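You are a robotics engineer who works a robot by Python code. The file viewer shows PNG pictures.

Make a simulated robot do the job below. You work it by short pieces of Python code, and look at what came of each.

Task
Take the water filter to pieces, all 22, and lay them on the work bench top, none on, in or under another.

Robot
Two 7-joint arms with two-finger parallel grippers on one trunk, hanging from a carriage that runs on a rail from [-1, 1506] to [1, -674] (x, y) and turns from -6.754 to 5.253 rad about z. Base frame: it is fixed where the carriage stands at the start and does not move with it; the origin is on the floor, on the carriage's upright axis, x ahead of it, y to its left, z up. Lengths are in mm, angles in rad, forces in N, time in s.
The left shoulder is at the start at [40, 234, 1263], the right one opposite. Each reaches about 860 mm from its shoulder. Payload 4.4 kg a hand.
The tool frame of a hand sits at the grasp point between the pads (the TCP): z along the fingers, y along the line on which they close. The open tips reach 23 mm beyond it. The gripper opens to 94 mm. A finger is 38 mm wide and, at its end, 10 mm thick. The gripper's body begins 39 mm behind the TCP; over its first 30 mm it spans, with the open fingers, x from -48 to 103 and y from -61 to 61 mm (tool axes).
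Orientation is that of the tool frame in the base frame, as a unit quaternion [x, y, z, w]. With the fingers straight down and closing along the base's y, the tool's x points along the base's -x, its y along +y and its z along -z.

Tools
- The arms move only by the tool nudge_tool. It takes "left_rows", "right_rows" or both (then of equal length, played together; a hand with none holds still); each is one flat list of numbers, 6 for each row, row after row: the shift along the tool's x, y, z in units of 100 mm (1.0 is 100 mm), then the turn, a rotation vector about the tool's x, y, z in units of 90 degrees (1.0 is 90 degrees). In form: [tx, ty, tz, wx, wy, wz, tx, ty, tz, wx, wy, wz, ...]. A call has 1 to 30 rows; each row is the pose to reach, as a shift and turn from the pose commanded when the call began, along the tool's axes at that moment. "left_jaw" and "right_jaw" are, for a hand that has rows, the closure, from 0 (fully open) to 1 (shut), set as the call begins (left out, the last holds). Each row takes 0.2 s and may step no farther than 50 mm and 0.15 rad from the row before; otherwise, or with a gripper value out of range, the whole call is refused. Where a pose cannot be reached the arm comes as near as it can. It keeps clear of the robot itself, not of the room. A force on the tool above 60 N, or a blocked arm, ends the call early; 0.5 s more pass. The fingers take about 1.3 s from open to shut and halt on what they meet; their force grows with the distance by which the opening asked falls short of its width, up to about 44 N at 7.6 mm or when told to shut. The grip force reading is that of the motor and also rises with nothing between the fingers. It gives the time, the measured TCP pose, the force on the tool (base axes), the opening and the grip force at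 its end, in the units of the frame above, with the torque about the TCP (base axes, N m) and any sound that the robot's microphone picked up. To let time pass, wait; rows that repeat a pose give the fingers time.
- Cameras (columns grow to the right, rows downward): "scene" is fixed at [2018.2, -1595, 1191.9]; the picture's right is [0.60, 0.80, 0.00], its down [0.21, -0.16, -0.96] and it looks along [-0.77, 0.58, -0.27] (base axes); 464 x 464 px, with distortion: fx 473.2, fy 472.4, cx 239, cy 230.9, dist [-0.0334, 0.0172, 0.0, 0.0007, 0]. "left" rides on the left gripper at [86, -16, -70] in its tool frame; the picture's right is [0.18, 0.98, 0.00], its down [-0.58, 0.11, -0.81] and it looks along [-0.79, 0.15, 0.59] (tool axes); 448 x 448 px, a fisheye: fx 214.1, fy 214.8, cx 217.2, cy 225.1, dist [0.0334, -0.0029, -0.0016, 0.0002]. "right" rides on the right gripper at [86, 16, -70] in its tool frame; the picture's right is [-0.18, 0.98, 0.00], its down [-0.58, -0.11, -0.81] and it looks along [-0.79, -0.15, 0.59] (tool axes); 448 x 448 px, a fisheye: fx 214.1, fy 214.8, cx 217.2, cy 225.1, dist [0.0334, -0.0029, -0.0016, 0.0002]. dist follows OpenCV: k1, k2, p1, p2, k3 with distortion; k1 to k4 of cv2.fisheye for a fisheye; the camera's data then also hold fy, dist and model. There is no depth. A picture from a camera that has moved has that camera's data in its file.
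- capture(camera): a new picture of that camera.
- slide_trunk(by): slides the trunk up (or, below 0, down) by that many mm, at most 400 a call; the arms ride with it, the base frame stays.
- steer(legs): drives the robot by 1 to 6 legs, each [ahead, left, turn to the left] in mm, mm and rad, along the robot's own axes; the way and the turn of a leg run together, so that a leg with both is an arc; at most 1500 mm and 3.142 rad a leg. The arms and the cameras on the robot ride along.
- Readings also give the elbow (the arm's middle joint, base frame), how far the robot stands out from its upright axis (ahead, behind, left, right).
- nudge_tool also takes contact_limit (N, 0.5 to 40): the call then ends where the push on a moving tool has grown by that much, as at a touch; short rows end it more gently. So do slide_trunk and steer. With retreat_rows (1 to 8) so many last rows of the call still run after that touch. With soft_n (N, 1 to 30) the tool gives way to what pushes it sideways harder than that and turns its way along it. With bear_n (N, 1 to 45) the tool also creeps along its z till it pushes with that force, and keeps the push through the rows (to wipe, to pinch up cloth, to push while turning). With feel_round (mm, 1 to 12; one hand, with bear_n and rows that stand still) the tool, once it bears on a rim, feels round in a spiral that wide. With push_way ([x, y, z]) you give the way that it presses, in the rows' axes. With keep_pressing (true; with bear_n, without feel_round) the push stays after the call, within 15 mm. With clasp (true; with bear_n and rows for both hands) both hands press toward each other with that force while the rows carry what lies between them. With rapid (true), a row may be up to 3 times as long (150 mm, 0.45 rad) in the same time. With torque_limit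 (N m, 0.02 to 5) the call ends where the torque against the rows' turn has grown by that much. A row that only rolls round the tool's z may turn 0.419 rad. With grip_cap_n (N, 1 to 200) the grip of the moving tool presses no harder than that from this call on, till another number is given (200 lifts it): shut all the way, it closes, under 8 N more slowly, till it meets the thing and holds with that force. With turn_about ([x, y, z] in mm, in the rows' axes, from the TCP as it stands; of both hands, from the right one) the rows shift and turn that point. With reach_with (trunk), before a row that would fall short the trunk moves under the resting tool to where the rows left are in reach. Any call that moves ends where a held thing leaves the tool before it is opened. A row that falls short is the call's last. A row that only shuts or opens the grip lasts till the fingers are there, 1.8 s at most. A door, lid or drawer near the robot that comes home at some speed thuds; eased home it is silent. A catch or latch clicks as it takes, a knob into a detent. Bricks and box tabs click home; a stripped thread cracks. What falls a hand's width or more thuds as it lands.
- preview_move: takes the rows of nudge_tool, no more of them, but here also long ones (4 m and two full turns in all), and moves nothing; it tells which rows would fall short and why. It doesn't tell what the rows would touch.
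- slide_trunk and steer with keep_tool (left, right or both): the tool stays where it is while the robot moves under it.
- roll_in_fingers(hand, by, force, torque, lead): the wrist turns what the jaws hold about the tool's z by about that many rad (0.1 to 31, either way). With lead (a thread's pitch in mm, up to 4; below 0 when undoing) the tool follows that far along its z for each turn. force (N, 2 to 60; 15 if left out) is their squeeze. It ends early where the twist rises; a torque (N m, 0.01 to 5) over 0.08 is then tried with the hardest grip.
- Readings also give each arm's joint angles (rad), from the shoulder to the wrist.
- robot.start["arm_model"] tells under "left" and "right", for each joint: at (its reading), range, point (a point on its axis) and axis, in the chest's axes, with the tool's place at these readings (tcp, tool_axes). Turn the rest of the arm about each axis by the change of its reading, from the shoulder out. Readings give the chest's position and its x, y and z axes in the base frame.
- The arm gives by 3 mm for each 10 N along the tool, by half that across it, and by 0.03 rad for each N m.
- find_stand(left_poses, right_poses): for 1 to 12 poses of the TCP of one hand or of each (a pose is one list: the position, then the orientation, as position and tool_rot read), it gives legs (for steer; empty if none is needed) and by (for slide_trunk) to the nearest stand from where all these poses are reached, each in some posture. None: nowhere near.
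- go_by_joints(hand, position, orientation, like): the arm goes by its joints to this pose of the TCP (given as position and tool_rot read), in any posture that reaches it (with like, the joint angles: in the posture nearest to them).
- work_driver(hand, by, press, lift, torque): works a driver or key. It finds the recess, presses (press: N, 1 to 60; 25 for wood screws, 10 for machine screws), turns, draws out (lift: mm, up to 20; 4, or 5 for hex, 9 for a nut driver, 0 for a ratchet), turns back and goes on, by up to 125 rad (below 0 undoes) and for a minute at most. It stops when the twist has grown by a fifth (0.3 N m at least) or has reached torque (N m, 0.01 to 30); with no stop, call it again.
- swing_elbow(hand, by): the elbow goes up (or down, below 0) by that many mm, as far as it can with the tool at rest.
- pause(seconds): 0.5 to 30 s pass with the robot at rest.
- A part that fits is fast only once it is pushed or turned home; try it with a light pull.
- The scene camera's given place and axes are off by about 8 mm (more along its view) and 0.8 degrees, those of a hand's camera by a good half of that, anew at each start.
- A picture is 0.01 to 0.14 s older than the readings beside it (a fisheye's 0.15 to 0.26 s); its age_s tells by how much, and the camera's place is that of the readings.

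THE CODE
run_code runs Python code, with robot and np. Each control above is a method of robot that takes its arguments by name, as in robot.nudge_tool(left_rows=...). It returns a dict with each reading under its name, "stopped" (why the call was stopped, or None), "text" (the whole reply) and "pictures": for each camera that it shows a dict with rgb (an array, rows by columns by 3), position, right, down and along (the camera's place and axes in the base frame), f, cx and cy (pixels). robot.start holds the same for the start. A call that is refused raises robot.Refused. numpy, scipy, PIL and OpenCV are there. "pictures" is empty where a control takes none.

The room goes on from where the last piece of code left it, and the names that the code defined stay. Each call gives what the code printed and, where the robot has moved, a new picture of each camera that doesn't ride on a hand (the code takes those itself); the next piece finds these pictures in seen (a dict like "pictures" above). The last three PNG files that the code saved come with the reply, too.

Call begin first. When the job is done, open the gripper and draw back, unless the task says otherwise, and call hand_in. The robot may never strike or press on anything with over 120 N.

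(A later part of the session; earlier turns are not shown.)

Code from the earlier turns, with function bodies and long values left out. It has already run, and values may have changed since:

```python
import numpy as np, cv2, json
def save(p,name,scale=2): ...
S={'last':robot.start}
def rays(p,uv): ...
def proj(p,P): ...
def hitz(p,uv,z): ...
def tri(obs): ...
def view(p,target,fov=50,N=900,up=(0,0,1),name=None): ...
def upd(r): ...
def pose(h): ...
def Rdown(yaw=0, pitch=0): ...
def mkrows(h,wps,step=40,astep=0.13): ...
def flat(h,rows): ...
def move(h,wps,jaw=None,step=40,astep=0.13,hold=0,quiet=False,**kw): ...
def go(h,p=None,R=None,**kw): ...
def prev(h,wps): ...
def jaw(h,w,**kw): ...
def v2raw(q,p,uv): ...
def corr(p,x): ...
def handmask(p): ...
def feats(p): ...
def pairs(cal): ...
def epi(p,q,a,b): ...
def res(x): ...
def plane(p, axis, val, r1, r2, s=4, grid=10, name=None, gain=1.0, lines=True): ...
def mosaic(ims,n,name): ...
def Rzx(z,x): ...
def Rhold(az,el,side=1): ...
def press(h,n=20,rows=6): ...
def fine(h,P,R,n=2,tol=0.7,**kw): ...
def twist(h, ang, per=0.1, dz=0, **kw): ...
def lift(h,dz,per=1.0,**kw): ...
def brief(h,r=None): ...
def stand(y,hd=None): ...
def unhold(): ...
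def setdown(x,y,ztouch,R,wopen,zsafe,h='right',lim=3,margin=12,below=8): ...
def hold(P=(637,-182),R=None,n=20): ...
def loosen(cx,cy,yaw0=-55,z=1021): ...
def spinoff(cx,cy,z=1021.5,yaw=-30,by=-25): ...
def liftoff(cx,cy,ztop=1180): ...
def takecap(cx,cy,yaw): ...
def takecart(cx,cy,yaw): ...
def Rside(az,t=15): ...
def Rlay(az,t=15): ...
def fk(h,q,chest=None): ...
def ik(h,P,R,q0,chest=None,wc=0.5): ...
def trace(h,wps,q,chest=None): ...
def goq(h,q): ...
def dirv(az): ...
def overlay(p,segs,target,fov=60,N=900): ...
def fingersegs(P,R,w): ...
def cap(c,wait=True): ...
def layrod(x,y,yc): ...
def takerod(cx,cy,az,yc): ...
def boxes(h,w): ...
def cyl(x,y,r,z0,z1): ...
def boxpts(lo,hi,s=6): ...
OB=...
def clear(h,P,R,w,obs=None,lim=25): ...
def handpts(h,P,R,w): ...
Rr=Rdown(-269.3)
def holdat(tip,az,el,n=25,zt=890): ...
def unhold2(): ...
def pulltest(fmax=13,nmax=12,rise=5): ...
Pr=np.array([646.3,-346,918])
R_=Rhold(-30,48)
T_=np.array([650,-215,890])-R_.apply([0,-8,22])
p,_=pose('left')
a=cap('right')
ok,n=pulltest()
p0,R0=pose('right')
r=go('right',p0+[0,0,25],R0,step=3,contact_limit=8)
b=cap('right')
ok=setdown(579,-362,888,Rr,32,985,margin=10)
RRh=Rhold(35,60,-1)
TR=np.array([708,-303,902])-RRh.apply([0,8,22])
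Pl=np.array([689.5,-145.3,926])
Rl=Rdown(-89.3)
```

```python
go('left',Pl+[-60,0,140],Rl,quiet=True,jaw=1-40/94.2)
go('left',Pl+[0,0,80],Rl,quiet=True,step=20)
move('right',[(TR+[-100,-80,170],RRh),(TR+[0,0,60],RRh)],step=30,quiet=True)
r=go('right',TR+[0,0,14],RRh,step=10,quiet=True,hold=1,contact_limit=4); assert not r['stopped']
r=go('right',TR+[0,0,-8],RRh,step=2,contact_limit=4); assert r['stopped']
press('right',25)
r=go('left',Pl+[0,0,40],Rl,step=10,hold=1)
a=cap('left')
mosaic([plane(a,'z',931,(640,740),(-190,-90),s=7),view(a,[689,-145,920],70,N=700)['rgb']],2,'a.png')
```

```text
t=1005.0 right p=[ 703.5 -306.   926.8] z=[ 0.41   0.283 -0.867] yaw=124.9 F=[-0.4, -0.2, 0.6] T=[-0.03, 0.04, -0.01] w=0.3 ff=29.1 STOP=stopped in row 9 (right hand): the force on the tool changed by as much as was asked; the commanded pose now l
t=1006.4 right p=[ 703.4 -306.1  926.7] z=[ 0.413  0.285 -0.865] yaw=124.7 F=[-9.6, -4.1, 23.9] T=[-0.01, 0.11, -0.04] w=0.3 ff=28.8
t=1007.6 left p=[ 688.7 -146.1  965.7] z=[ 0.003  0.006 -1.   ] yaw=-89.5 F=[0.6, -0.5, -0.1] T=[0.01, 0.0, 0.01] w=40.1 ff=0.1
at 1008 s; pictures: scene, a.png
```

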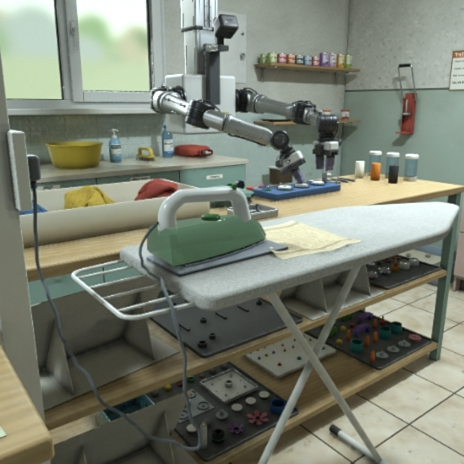

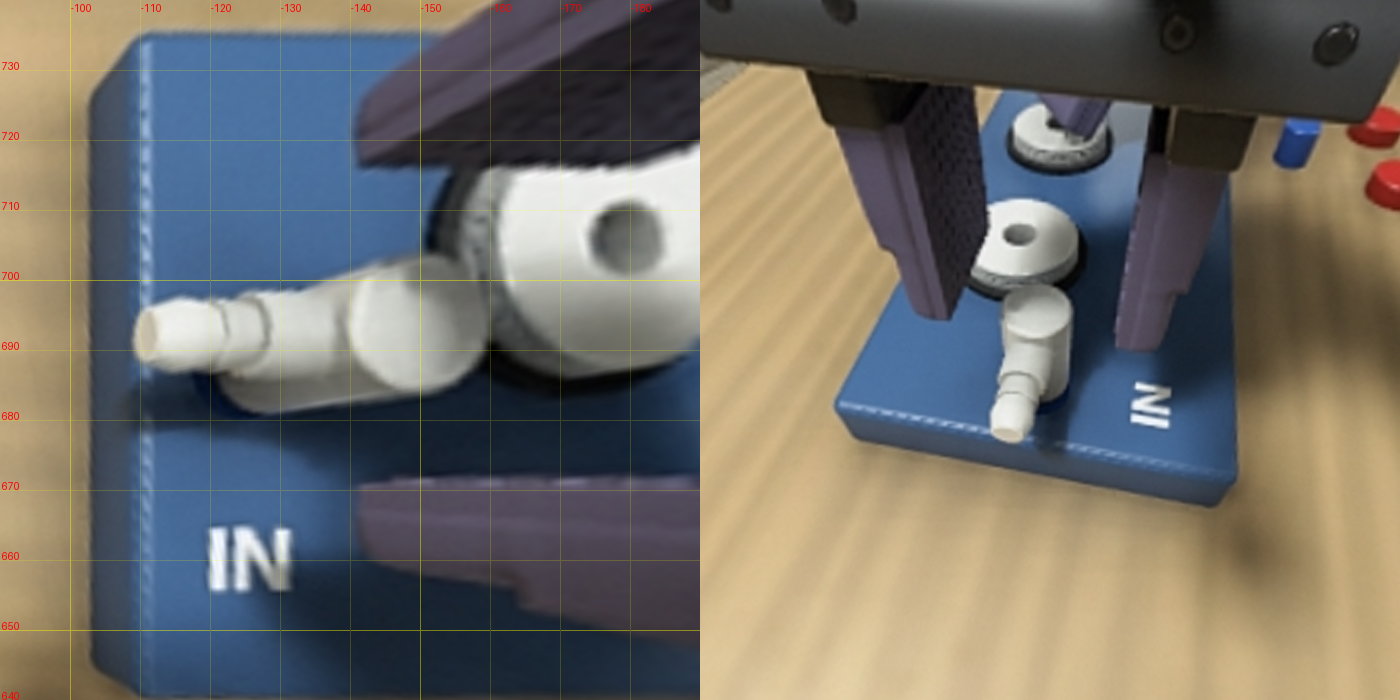

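```python
def pulltest(h='right',fmax=13,nmax=12,rise=5):
    z0=pose(h)[0][2]; n=0
    for i in range(nmax):
        r=lift(h,1.0); n+=1
        if 'pop' in r['text']: return True,n
        if r[h+'_position'][2]>z0+rise and r[h+'_force'][2]>-4: return True,n
        if r[h+'_force'][2]<-fmax: break
    return False,n
Pl=np.array([690,-144.5,927])
r=go('left',Pl,Rl,step=5,contact_limit=3); assert not r['stopped']
r=jaw('left',0,grip_cap_n=35); upd(robot.pause(seconds=0.5)); brief('left'); zg=pose('left')[0][2]
ok,n=pulltest('left'); print(ok,n); brief('right')
if ok:
    p0,R0=pose('left')
    r=go('left',p0+[0,0,25],R0,step=3,contact_limit=8); assert not r['stopped']
    go('left',p0+[0,0,60],R0,step=10,quiet=True)
a=cap('left'); b=cap('right')
mosaic([view(a,[689,-145,920],70,N=700)['rgb'],view(b,[689,-145,930],40,N=700)['rgb']],2,'a.png')
```

```text
t=1010.1 left p=[ 690.3 -142.4  926.3] z=[-0.003 -0.003 -1.   ] yaw=-89.0 F=[0.0, 0.0, -0.2] T=[0.0, 0.02, 0.0] w=40.1 ff=0.1
t=1011.4 left p=[ 691.  -143.8  927.6] z=[ 0.    -0.003 -1.   ] yaw=-88.9 F=[3.9, -0.4, -0.6] T=[-0.1, -0.19, 0.01] w=19.7 ff=33.5
t=1011.9 left p=[ 691.  -143.8  927.6] z=[ 0.    -0.003 -1.   ] yaw=-88.9 F=[4.4, 0.1, 0.0] T=[-0.06, -0.16, -0.02] w=19.7 ff=32.5
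t=1012.2 left p=[ 691.  -143.8  927.6] z=[ 0.    -0.003 -1.   ] yaw=-88.9 F=[4.6, 0.0, -0.8] T=[-0.11, -0.13, -0.01] w=19.7 ff=32.2
t=1012.5 left p=[ 691.  -143.8  927.6] z=[ 0.    -0.003 -1.   ] yaw=-88.9 F=[5.2, 0.1, -2.4] T=[-0.11, -0.17, -0.01] w=19.7 ff=32.1
t=1012.8 left p=[ 690.9 -143.8  927.6] z=[ 0.    -0.003 -1.   ] yaw=-88.9 F=[6.8, -0.9, -4.6] T=[-0.09, -0.23, 0.07] w=19.7 ff=33.1
t=1013.1 left p=[ 690.9 -143.8  927.6] z=[ 0.    -0.003 -1.   ] yaw=-88.9 F=[6.7, -0.5, -6.7] T=[-0.09, -0.21, -0.02] w=19.7 ff=32.3
t=1013.4 left p=[ 690.9 -143.8  927.6] z=[ 0.    -0.003 -1.   ] yaw=-88.9 F=[7.9, -1.1, -9.1] T=[-0.1, -0.24, 0.01] w=19.7 ff=32.4
t=1013.9 left p=[ 691.1 -143.4  931.6] z=[-0.007  0.001 -1.   ] yaw=-88.9 F=[2.1, 0.0, -0.8] T=[-0.03, -0.1, -0.01] w=19.7 ff=32.4
   >> heard: pop
True 6
t=1013.9 right p=[ 703.4 -306.   926.7] z=[ 0.413  0.285 -0.865] yaw=124.7 F=[-11.3, -2.1, 25.3] T=[-0.07, 0.2, -0.07] w=0.3 ff=29.5
   >> heard: pop
t=1016.9 left p=[ 688.9 -142.4  958.5] z=[-0.007  0.001 -1.   ] yaw=-88.9 F=[-0.7, 0.4, -0.4] T=[0.01, -0.01, 0.01] w=19.7 ff=32.4
at 1019 s; pictures: scene, a.png
```

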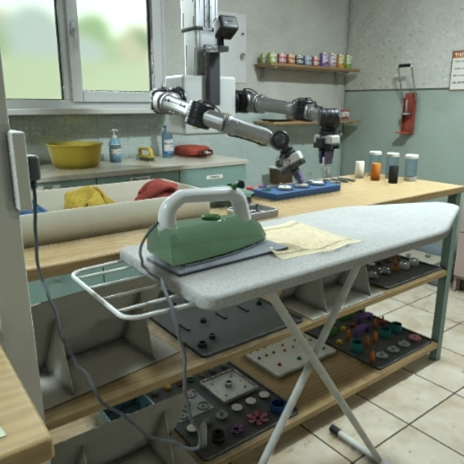

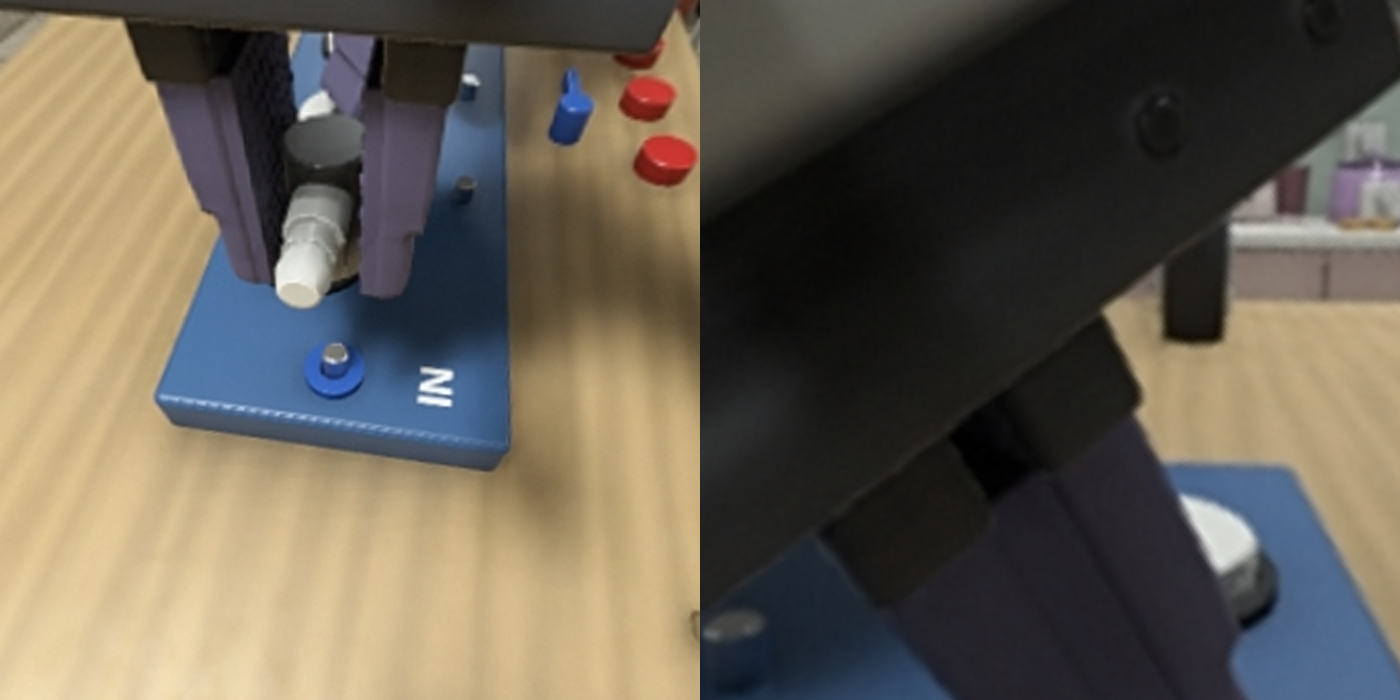

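```python
ok=setdown(565,-175,893.5,Rl,34,1000,h='left',margin=11)
a=cap('left')
go('left',[480,-50,1110],Rl,quiet=True)
p,_=pose('right')
move('right',[(p+[0,0,15],RRh),(p+[-10,-10,75],RRh),(p+[-70,-60,170],RRh)],step=20,quiet=True)
go('right',[640,-380,1090],Rdown(-180),quiet=True,jaw=0.0)
go('right',[640,-380,1090],Rdown(-90),quiet=True)
r=go('right',[640,-380,1090],Rdown(0)); print(r['right_joint angles'])
stand(-200,0.3)
go('right',[590,-400,1000],Rdown(0,-10),quiet=True)
b=cap('right')
mosaic([view(a,[565,-175,880],60,N=700)['rgb'],view(b,[700,-420,895],40,N=700)['rgb']],2,'a.png')
```

```text
t=1024.2 left p=[ 564.3 -177.4  893. ] z=[ 0.001  0.001 -1.   ] yaw=-89.2 F=[-0.4, -0.1, 0.3] T=[0.02, 0.04, -0.04] w=19.7 ff=33.2 STOP=stopped in row 9 (left hand): the force on the tool changed by as much as was asked; the commanded pose now li
t=1024.9 left p=[ 564.3 -177.4  893.3] z=[ 0.001  0.001 -1.   ] yaw=-89.2 F=[-0.1, 0.0, 0.3] T=[-0.04, 0.0, 0.0] w=33.9 ff=0.2
t=1027.0 left p=[ 563.  -176.3 1000.8] z=[ 0.003  0.    -1.   ] yaw=-89.2 F=[-0.1, -0.5, 0.5] T=[0.01, 0.03, 0.01] w=33.9 ff=0.1
t=1040.3 right p=[ 640.3 -379.8 1090.4] z=[ 0.     0.004 -1.   ] yaw=-0.0 F=[0.1, 0.3, 0.2] T=[0.01, 0.02, -0.01] w=94.0 ff=0.0
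[1.662, 0.297, -1.637, 1.168, -1.477, 1.566, -2.267]
stand [2.1, -203.9, 0.298] None [636.4, -93.5, 1089.3] [387.4, 172.7, 1110.5] 94.0
at 1045 s; pictures: scene, a.png
```

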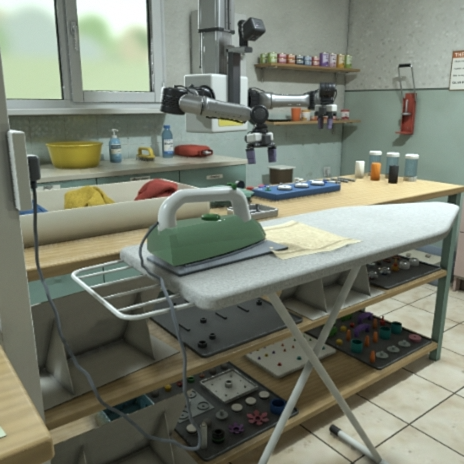

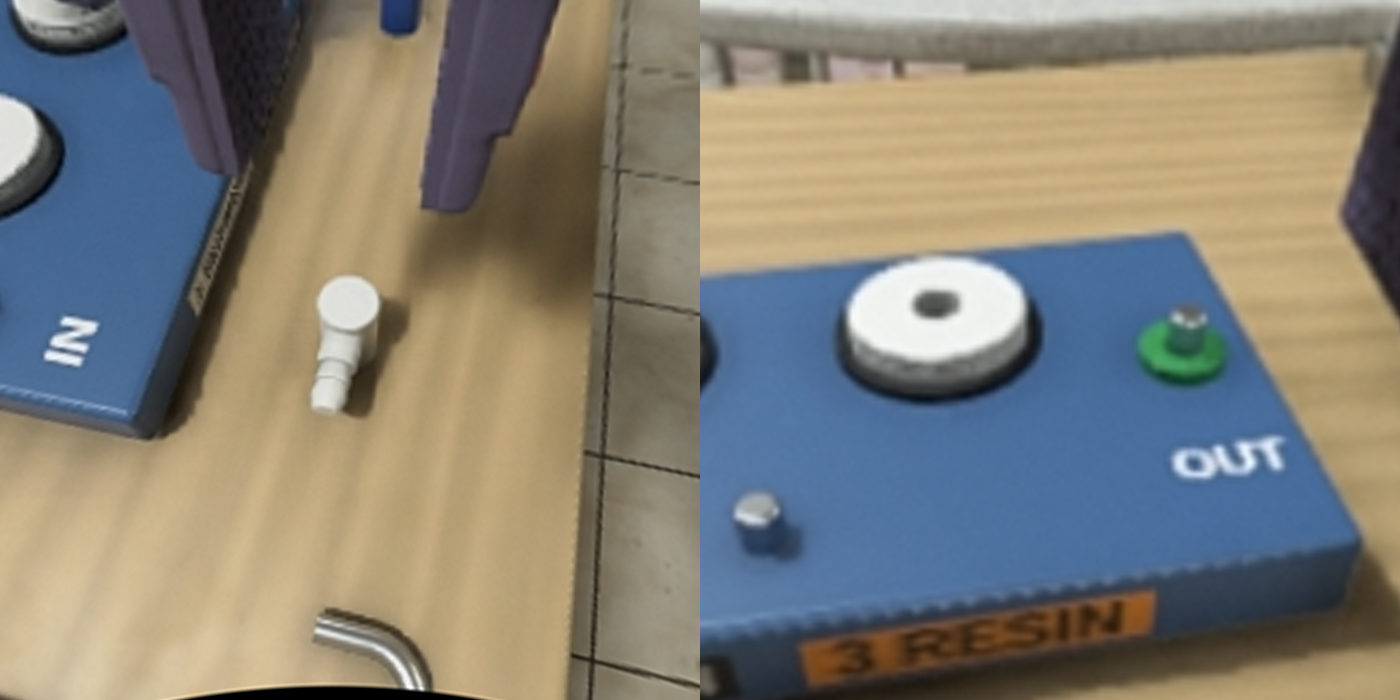

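```python
def bear(h,n=3,rows=5,**kw):
    r=upd(robot.nudge_tool(**{h+'_rows':[0.]*6*rows},bear_n=n,**kw)); brief(h,r); return r
def pinch(cx,cy,R,wopen,capn=15,zt=913.5):
    go('right',[cx,cy,1000],R,quiet=True,jaw=1-wopen/94.2)
    go('right',[cx,cy,zt+30],R,quiet=True,step=15,hold=1)
    S['pic0']=cap('right')
    r=go('right',[cx,cy,zt+7],R,quiet=True,step=5,contact_limit=3)
    if r['stopped']: return False
    r=go('right',[cx,cy,zt-6],R,step=1.5,contact_limit=3)
    if not r['stopped']: return False
    bear('right',2.5,5)
    S['pic1']=cap('right')
    r=jaw('right',0,grip_cap_n=capn); upd(robot.pause(seconds=0.5)); brief('right')
    return True
Rw=Rdown(-89.3)
ok=pinch(693,-456,Rw,36)
b=cap('right')
mosaic([view(x,[693,-456,895],40,N=600)['rgb'] for x in (S['pic0'],S['pic1'],b)],3,'a.png')
```

```text
t=1054.3 right p=[ 693.4 -455.   913.1] z=[ 0.    -0.003 -1.   ] yaw=-89.7 F=[0.4, 0.0, -0.1] T=[-0.01, 0.02, 0.03] w=35.4 ff=0.1 STOP=stopped in row 8 (right hand): the force on the tool changed by as much as was asked; the commanded pose now l
t=1055.5 right p=[ 693.6 -455.1  913. ] z=[ 0.  0. -1.] yaw=-89.7 F=[-0.9, 0.1, 3.2] T=[0.06, 0.04, 0.03] w=35.7 ff=0.3
t=1057.5 right p=[ 693.6 -455.3  913. ] z=[ 0.  0. -1.] yaw=-89.7 F=[0.6, -1.3, 2.4] T=[0.01, 0.02, 0.01] w=23.4 ff=11.8
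t=1058.0 right p=[ 693.6 -455.3  913. ] z=[ 0.  0. -1.] yaw=-89.7 F=[1.4, -0.7, 2.1] T=[0.0, 0.0, 0.03] w=23.4 ff=11.6
at 1059 s; pictures: scene, a.png
```

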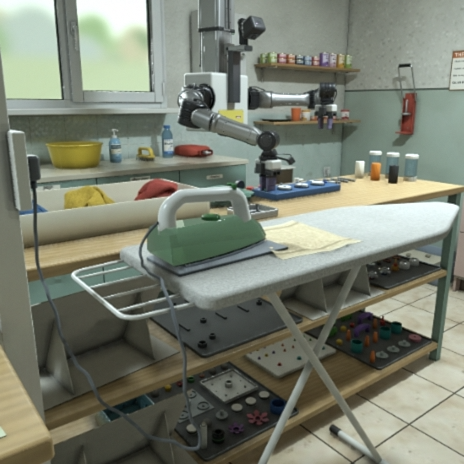

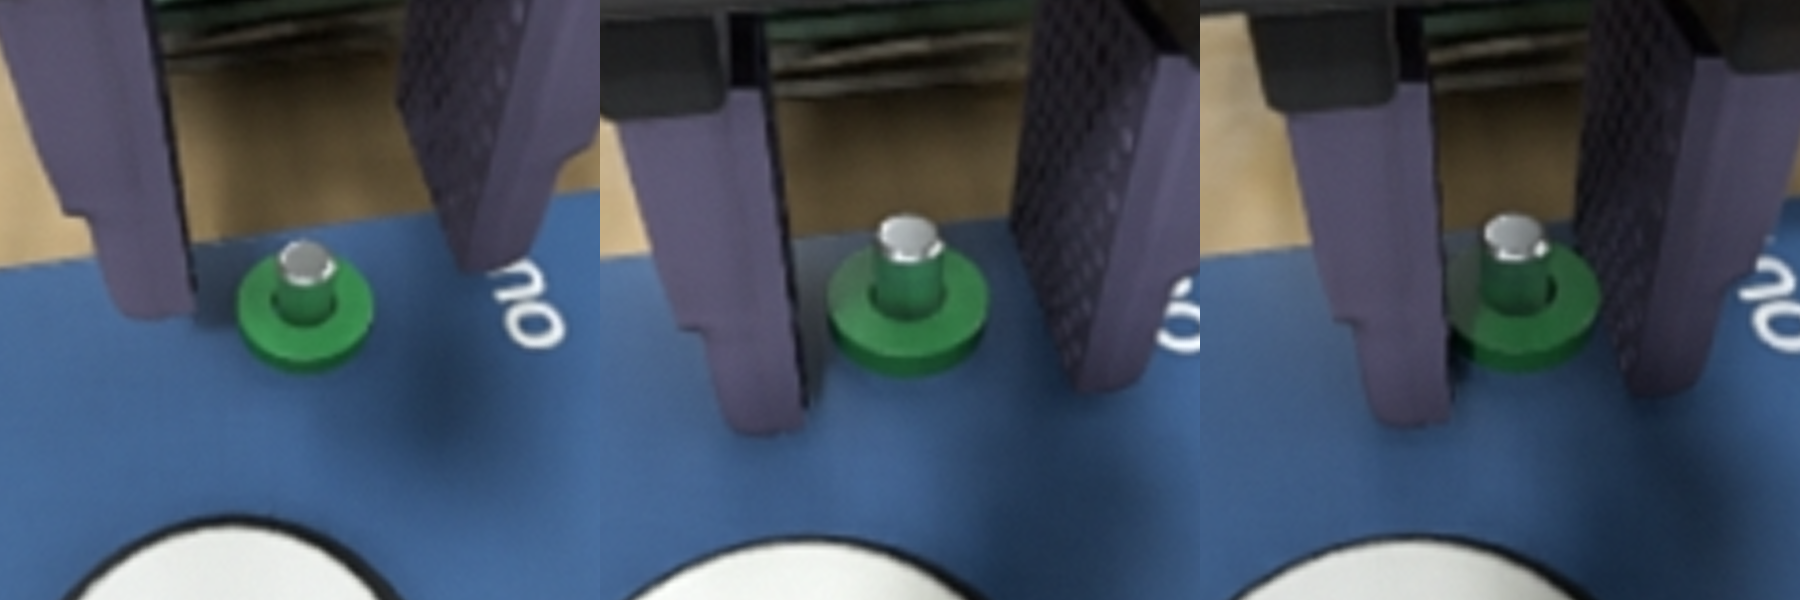

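```python
p0,R0=pose('right')
r=go('right',p0+[0.7,0,22],R0,step=2,contact_limit=6)
a=cap('right')
if not r['stopped'] and r['right_width']>20:
    go('right',p0+[0,0,80],R0,step=15,quiet=True)
    ok=setdown(575,-290,883.3,Rw,34,990,margin=9)
b=cap('right')
mosaic([view(a,[693,-456,905],40,N=600)['rgb'],view(b,[575,-290,870],70,N=600)['rgb']],2,'a.png')
```

```text
t=1061.6 right p=[ 693.3 -456.8  934.3] z=[ 0.001 -0.001 -1.   ] yaw=-89.7 F=[0.5, -0.9, 0.2] T=[0.03, 0.01, -0.04] w=23.3 ff=12.9
t=1068.9 right p=[ 575.2 -289.2  883.8] z=[ 0.    -0.003 -1.   ] yaw=-89.2 F=[-0.6, -0.9, 0.5] T=[0.04, -0.01, -0.02] w=23.3 ff=13.0 STOP=stopped in row 9 (right hand): the force on the tool changed by as much as was asked; the commanded pose now l
t=1069.7 right p=[ 575.2 -289.2  883.8] z=[ 0.    -0.003 -1.   ] yaw=-89.2 F=[-0.1, -0.1, -0.1] T=[0.01, -0.01, 0.02] w=34.4 ff=0.1
t=1072.0 right p=[ 573.6 -289.9  990.1] z=[ 0.001 -0.001 -1.   ] yaw=-89.2 F=[-0.8, -0.6, 0.1] T=[0.0, -0.01, 0.01] w=34.4 ff=0.1
at 1073 s; pictures: scene, a.png
```

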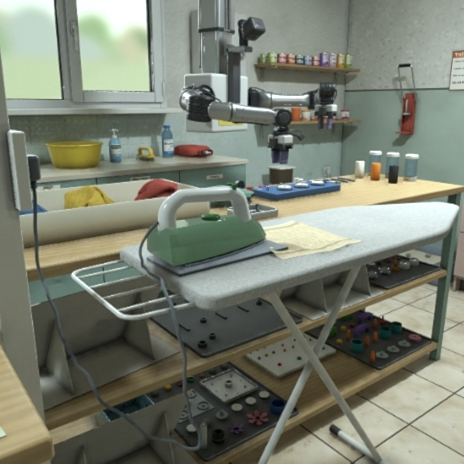

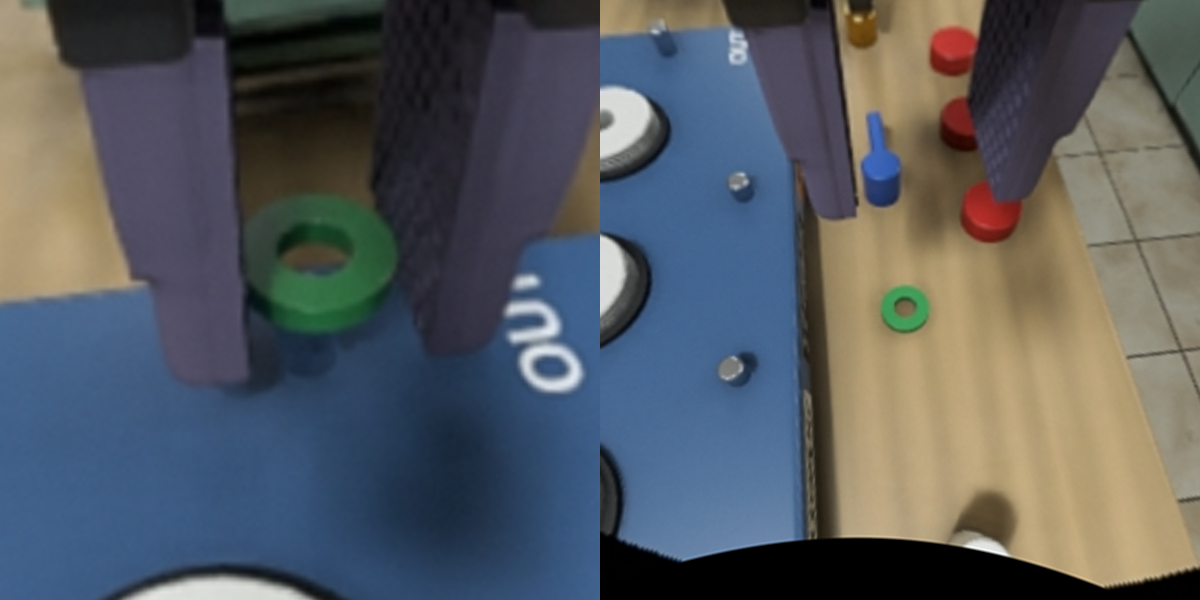

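```python
stand(-80,0.3)
ok=pinch(690,-144.5,Rw,36)
if ok and 21<S['last']['right_width']<26:
    p0,R0=pose('right')
    r=go('right',[690,-144.5,p0[2]+22],R0,step=2,contact_limit=6)
    a=cap('right')
    if not r['stopped'] and r['right_width']>20:
        go('right',p0+[0,0,80],R0,step=15,quiet=True)
        ok=setdown(522,-255,883.3,Rw,34,990,margin=9)
b=cap('right')
mosaic([view(S['pic1'],[690,-144,895],40,N=600)['rgb'],view(a,[690,-144,905],40,N=600)['rgb'],view(b,[540,-260,870],70,N=600)['rgb']],3,'a.png')
```

```text
stand [-0.2, -76.6, 0.298] None [574.9, -165.0, 990.3] [388.3, 296.2, 1111.3] 34.4
t=1080.5 right p=[ 689.4 -144.3  913.8] z=[-0.003 -0.003 -1.   ] yaw=-89.4 F=[-0.2, 0.1, 0.9] T=[0.0, 0.01, -0.01] w=36.0 ff=0.1 STOP=stopped in row 8 (right hand): the force on the tool changed by as much as was asked; the commanded pose now l
t=1081.6 right p=[ 689.5 -144.4  913.7] z=[-0.001 -0.001 -1.   ] yaw=-89.4 F=[-1.1, 0.1, 2.3] T=[0.05, 0.0, 0.01] w=36.0 ff=0.1
t=1083.8 right p=[ 690.3 -145.9  913.5] z=[ 0.  0. -1.] yaw=-89.0 F=[0.7, -0.8, 1.8] T=[-0.03, 0.0, 0.02] w=23.3 ff=12.4
t=1084.3 right p=[ 690.3 -145.9  913.5] z=[ 0.  0. -1.] yaw=-89.0 F=[0.4, -2.1, 3.2] T=[-0.01, 0.02, 0.02] w=23.3 ff=12.2
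t=1087.0 right p=[ 688.8 -144.5  934.4] z=[ 0.001  0.001 -1.   ] yaw=-89.0 F=[-0.2, 0.4, 0.2] T=[0.01, -0.04, 0.01] w=23.3 ff=12.4
t=1094.5 right p=[ 522.5 -254.9  882.5] z=[ 0.  0. -1.] yaw=-89.1 F=[0.5, 0.1, 0.2] T=[-0.01, 0.02, 0.0] w=23.3 ff=12.4 STOP=stopped in row 8 (right hand): the force on the tool changed by as much as was asked; the commanded pose now l
t=1095.0 right p=[ 522.5 -255.   882.5] z=[ 0.  0. -1.] yaw=-89.1 F=[-0.2, 0.5, 0.7] T=[-0.01, 0.03, -0.01] w=34.0 ff=0.0
t=1097.0 right p=[ 523.7 -255.5  990.4] z=[ 0.  0. -1.] yaw=-89.1 F=[-1.0, -0.3, 0.7] T=[0.0, 0.01, -0.01] w=34.1 ff=0.1
at 1097 s; pictures: scene, a.png
```

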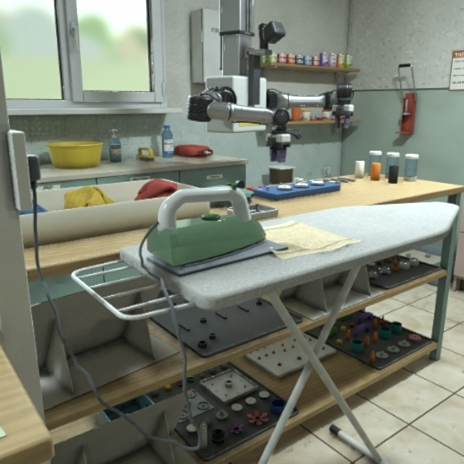

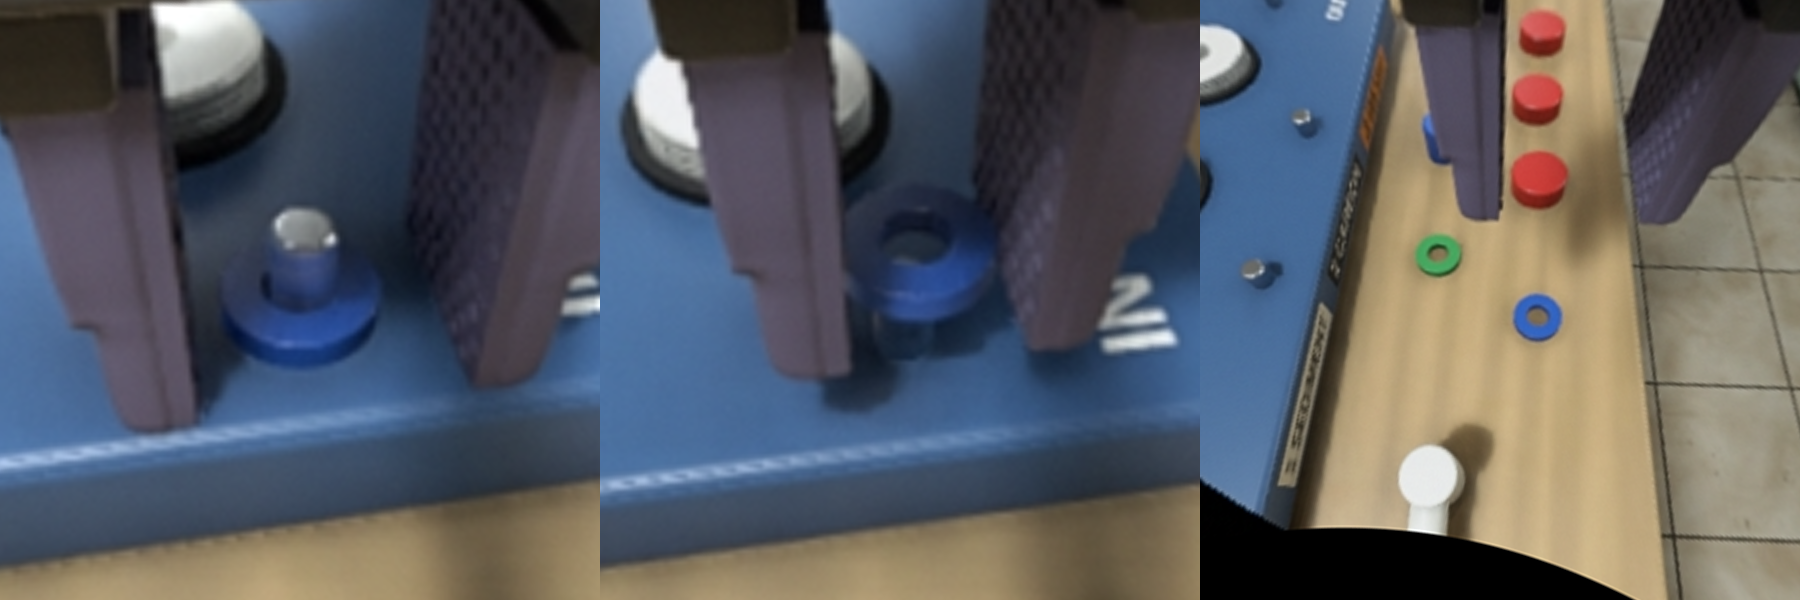

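```python
def takegasket(cx,cy):
    ok=pinch(cx,cy,Rw,69)
    if not(ok and 54<S['last']['right_width']<62): return False
    p0,R0=pose('right')
    r=go('right',[cx,cy,p0[2]+20],R0,step=2,contact_limit=6)
    S['pic']=cap('right')
    if r['stopped'] or r['right_width']<54: return False
    go('right',p0+[0,0,90],R0,step=15)
    return True
ok=takegasket(712.5,-210.5); print(ok)
b=cap('right')
mosaic([view(S['pic1'],[712,-211,895],55,N=600)['rgb'],view(S['pic'],[712,-211,905],55,N=600)['rgb'],view(b,[712,-211,940],70,N=600)['rgb']],3,'a.png')
```

```text
t=1104.0 right p=[ 712.5 -210.5  913.6] z=[ 0.006 -0.006 -1.   ] yaw=-89.1 F=[-0.4, 0.3, 0.1] T=[0.03, 0.03, 0.01] w=69.4 ff=0.0 STOP=stopped in row 7 (right hand): the force on the tool changed by as much as was asked; the commanded pose now l
t=1105.1 right p=[ 712.6 -210.6  913.5] z=[ 0.003 -0.003 -1.   ] yaw=-89.1 F=[-1.1, 0.2, 1.6] T=[0.04, 0.13, 0.02] w=69.4 ff=0.1
t=1107.5 right p=[ 712.9 -211.5  912.7] z=[-0.003 -0.    -1.   ] yaw=-89.0 F=[-0.3, 0.4, 3.3] T=[0.01, -0.04, 0.0] w=57.6 ff=12.3
t=1108.0 right p=[ 712.9 -211.5  912.7] z=[-0.001 -0.001 -1.   ] yaw=-89.0 F=[0.3, 0.1, 3.8] T=[0.04, 0.08, 0.02] w=57.7 ff=11.9
t=1110.6 right p=[ 712.2 -209.4  933.2] z=[ 0.    -0.003 -1.   ] yaw=-89.0 F=[-0.7, 0.5, 0.2] T=[0.01, 0.03, 0.0] w=57.7 ff=12.6
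t=1112.5 right p=[ 712.7 -210.5 1002.4] z=[ 0.    -0.003 -1.   ] yaw=-89.0 F=[0.0, 0.2, -0.3] T=[0.03, -0.01, 0.0] w=57.7 ff=12.1
True
at 1113 s; pictures: scene, a.png
```

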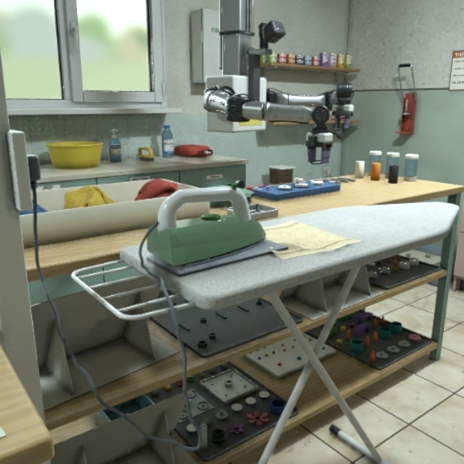

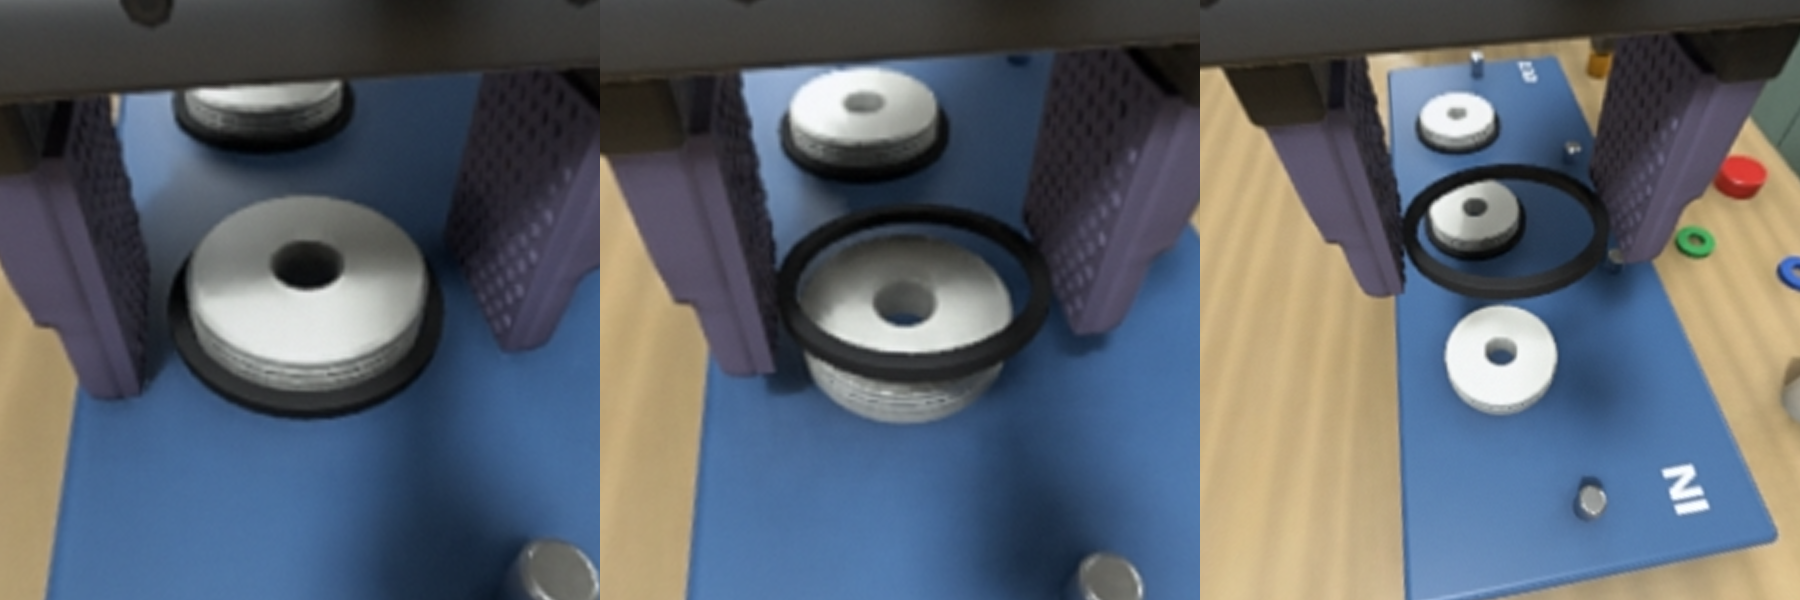

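```python
def putgasket(x,y):
    go('right',[700,-230,1020],Rdown(0),quiet=True)
    stand(y+170,0.3)
    if S['last']['right_width']<54: print('lost'); return False
    ok=setdown(x,y,883.3,Rdown(0),67,1020,margin=9)
    S['pic2']=cap('right'); return ok
stand(-80,0.3)
ok=putgasket(730,125)
if ok:
    stand(-130,0.3)
    ok=takegasket(714,-300.5)
mosaic([view(S['pic2'],[730,125,865],60,N=600)['rgb'],view(S['pic'],[714,-300,905],55,N=600)['rgb']],2,'a.png')
```

```text
stand [-3.4, 299.7, 0.298] None [698.7, 140.1, 1019.2] [386.2, 668.1, 1111.5] 57.7
t=1123.4 right p=[728.9 122.5 883.6] z=[ 0.002  0.002 -1.   ] yaw=0.0 F=[-0.2, -0.2, 0.6] T=[-0.01, -0.02, 0.03] w=57.5 ff=12.3 STOP=stopped in row 6 (right hand): the force on the tool changed by as much as was asked; the commanded pose now l
t=1124.2 right p=[728.8 122.5 883.6] z=[ 0.002  0.002 -1.   ] yaw=0.0 F=[0.3, -0.6, -0.4] T=[-0.02, 0.0, -0.01] w=66.5 ff=0.2
t=1127.3 right p=[ 730.6  121.5 1018.9] z=[ 0.002  0.002 -1.   ] yaw=0.1 F=[-0.4, 0.5, -0.1] T=[0.0, -0.04, 0.04] w=66.5 ff=0.1
stand [-1.1, -134.6, 0.293] None [731.9, -308.8, 1020.2] [389.9, 240.0, 1109.7] 66.5
t=1139.6 right p=[ 714.  -302.   913.2] z=[-0.001 -0.004 -1.   ] yaw=-89.4 F=[-0.4, -0.3, -0.6] T=[-0.01, -0.02, 0.0] w=68.6 ff=0.1 STOP=stopped in row 8 (right hand): the force on the tool changed by as much as was asked; the commanded pose now l
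t=1140.8 right p=[ 713.8 -301.1  911.6] z=[ 0.001 -0.001 -1.   ] yaw=-89.3 F=[-0.4, 0.1, 2.2] T=[0.09, -0.02, 0.02] w=68.6 ff=0.0
t=1142.7 right p=[ 714.1 -300.8  913.3] z=[ 0.001 -0.001 -1.   ] yaw=-89.4 F=[-1.1, 0.7, 2.8] T=[0.01, 0.01, 0.01] w=57.6 ff=12.4
t=1143.2 right p=[ 714.1 -300.8  913.3] z=[ 0.001 -0.001 -1.   ] yaw=-89.4 F=[-1.0, 0.0, 2.5] T=[0.0, 0.0, 0.05] w=57.4 ff=12.8
t=1145.8 right p=[ 714.1 -301.1  931.6] z=[ 0.001 -0.001 -1.   ] yaw=-89.4 F=[0.4, -0.2, -1.1] T=[0.04, -0.04, -0.02] w=57.4 ff=12.4
t=1147.8 right p=[ 712.7 -301.1 1003.6] z=[ 0.001 -0.001 -1.   ] yaw=-89.4 F=[-0.8, 0.3, -0.8] T=[-0.01, -0.01, 0.0] w=57.4 ff=12.7
at 1148 s; pictures: scene, a.png
```

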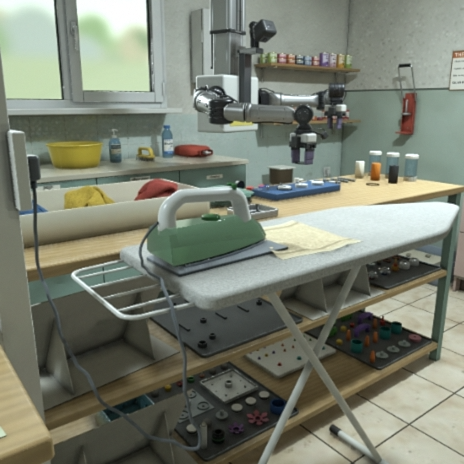

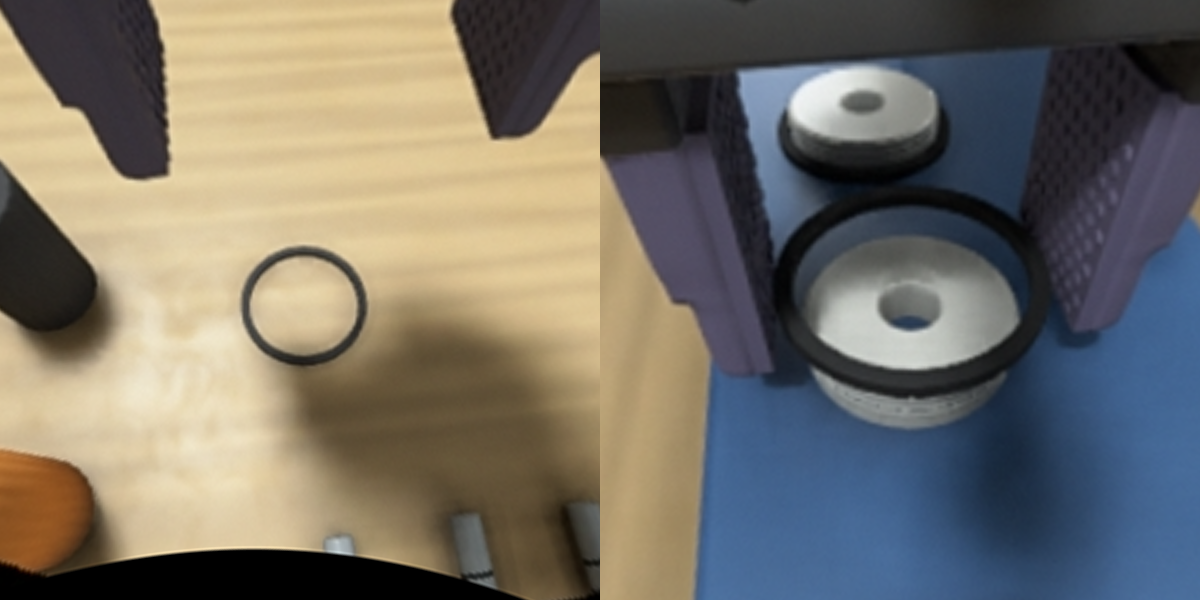

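```python
ok=putgasket(730,38)
a=S['pic2']
if ok:
    stand(-200,0.3)
    ok=takegasket(715.3,-390.5)
if ok:
    b=S['pic']
    ok=putgasket(730,-48)
mosaic([view(a,[730,60,865],60,N=600)['rgb'],view(b,[714,-390,905],55,N=600)['rgb'],view(S['pic2'],[730,-20,865],70,N=600)['rgb']],3,'a.png')
```

```text
stand [-1.7, 212.1, 0.297] None [700.4, 116.5, 1019.5] [388.6, 585.1, 1109.7] 57.4
t=1158.3 right p=[729.9  38.1 883.5] z=[-0.006  0.002 -1.   ] yaw=0.1 F=[-0.2, -0.7, 0.0] T=[0.0, -0.03, 0.02] w=57.4 ff=12.7 STOP=stopped in row 8 (right hand): the force on the tool changed by as much as was asked; the commanded pose now l
t=1159.1 right p=[729.9  38.2 883.5] z=[-0.006  0.002 -1.   ] yaw=0.1 F=[0.0, 1.1, -0.7] T=[-0.02, 0.02, 0.03] w=66.4 ff=0.0
t=1161.4 right p=[ 728.4   36.4 1020.1] z=[-0.006  0.002 -1.   ] yaw=0.1 F=[-0.2, -0.3, -0.5] T=[-0.04, -0.01, 0.02] w=66.4 ff=0.1
stand [0.1, -199.9, 0.295] None [729.6, -376.0, 1019.0] [388.2, 171.5, 1110.3] 66.4
t=1173.0 right p=[ 715.  -389.3  913.7] z=[-0.     0.006 -1.   ] yaw=-89.4 F=[-0.4, -0.4, 0.9] T=[0.0, 0.03, -0.02] w=68.7 ff=0.0 STOP=stopped in row 8 (right hand): the force on the tool changed by as much as was asked; the commanded pose now l
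t=1174.2 right p=[ 715.  -389.2  913.7] z=[ 0.001  0.004 -1.   ] yaw=-89.4 F=[0.7, -1.4, 2.4] T=[-0.08, 0.03, 0.02] w=68.7 ff=0.1
t=1176.4 right p=[ 715.2 -388.9  913.7] z=[ 0.004  0.001 -1.   ] yaw=-89.3 F=[1.2, -0.7, 3.4] T=[-0.07, 0.04, 0.02] w=57.5 ff=12.0
t=1176.9 right p=[ 715.1 -388.8  913.7] z=[ 0.001 -0.001 -1.   ] yaw=-89.3 F=[1.0, -1.5, 2.0] T=[-0.02, 0.04, 0.04] w=57.5 ff=11.7
t=1179.6 right p=[ 713.9 -391.   930.5] z=[ 0.004  0.001 -1.   ] yaw=-89.3 F=[0.2, -0.5, -0.4] T=[0.01, 0.0, -0.05] w=57.5 ff=12.7
t=1181.6 right p=[ 715.3 -388.8 1004.6] z=[ 0.004  0.001 -1.   ] yaw=-89.3 F=[-0.2, -0.4, 0.0] T=[0.01, 0.02, 0.03] w=57.5 ff=12.3
stand [-1.2, 126.0, 0.3] None [699.7, 94.4, 1020.4] [388.5, 496.5, 1110.7] 57.5
t=1192.2 right p=[730.1 -48.5 882.6] z=[ 0.002 -0.002 -1.   ] yaw=0.2 F=[0.3, 0.3, 0.6] T=[0.02, 0.02, 0.01] w=57.5 ff=12.3 STOP=stopped in row 8 (right hand): the force on the tool changed by as much as was asked; the commanded pose now l
t=1193.0 right p=[730.1 -48.5 882.6] z=[ 0.002 -0.002 -1.   ] yaw=0.2 F=[0.0, 0.0, -0.4] T=[0.01, 0.0, 0.0] w=66.4 ff=0.1
t=1195.3 right p=[ 730.8  -50.1 1019.7] z=[-0.004  0.002 -1.   ] yaw=0.3 F=[-0.7, -0.5, 0.2] T=[0.01, 0.02, -0.02] w=66.4 ff=0.1
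at 1196 s; pictures: scene, a.png
```

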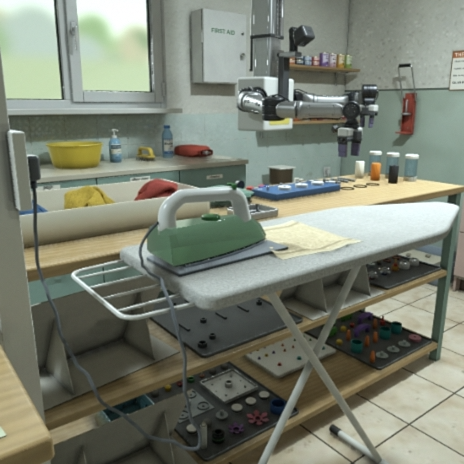

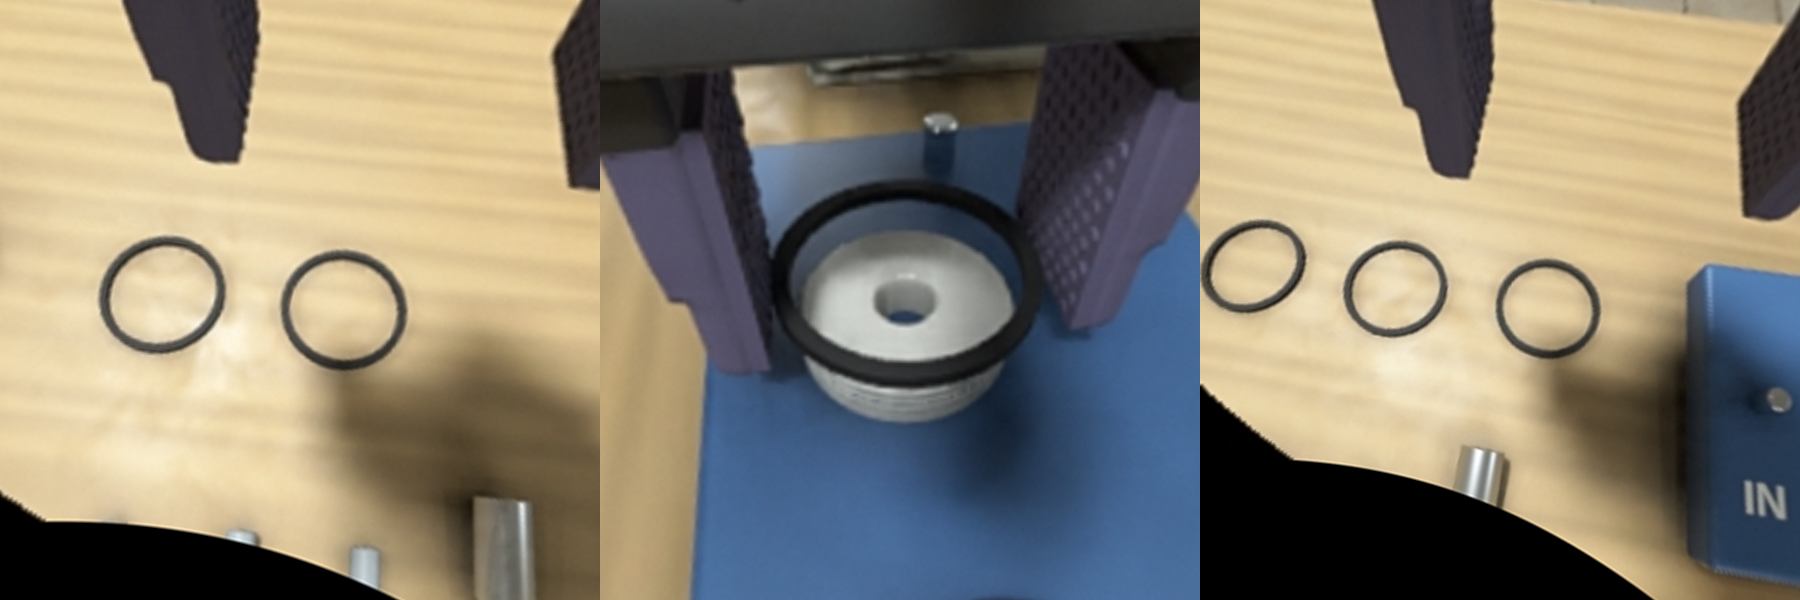

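```python
go('right',[640,0,1150],Rdown(0,12),quiet=True,jaw=0)
stand(380,0.3)
go('right',[650,230,1170],Rdown(0,18),quiet=True); A=cap('right')
stand(100,0.3)
go('right',[650,-30,1130],Rdown(0,18),quiet=True); B=cap('right')
stand(-180,0.3)
go('right',[650,-330,1130],Rdown(0,18),quiet=True); Cc=cap('right')
plane(A,'z',865,(450,900),(-50,480),s=2.2,grid=50,name='a.png',lines=False)
plane(B,'z',865,(450,850),(-300,280),s=2.2,grid=50,name='b.png',lines=False)
plane(Cc,'z',865,(450,850),(-800,-50),s=2.0,grid=50,name='c.png',lines=False)
```

```text
stand [-0.7, 372.5, 0.296] None [637.5, 252.0, 1148.9] [388.3, 748.3, 1111.0] 93.7
stand [1.6, 102.5, 0.292] None [649.3, -45.4, 1171.8] [389.4, 474.1, 1111.0] 93.7
stand [3.9, -181.0, 0.291] None [651.6, -313.4, 1129.6] [391.1, 191.7, 1110.3] 93.7
at 1208 s; pictures: scene, a.png, b.png, c.png
```

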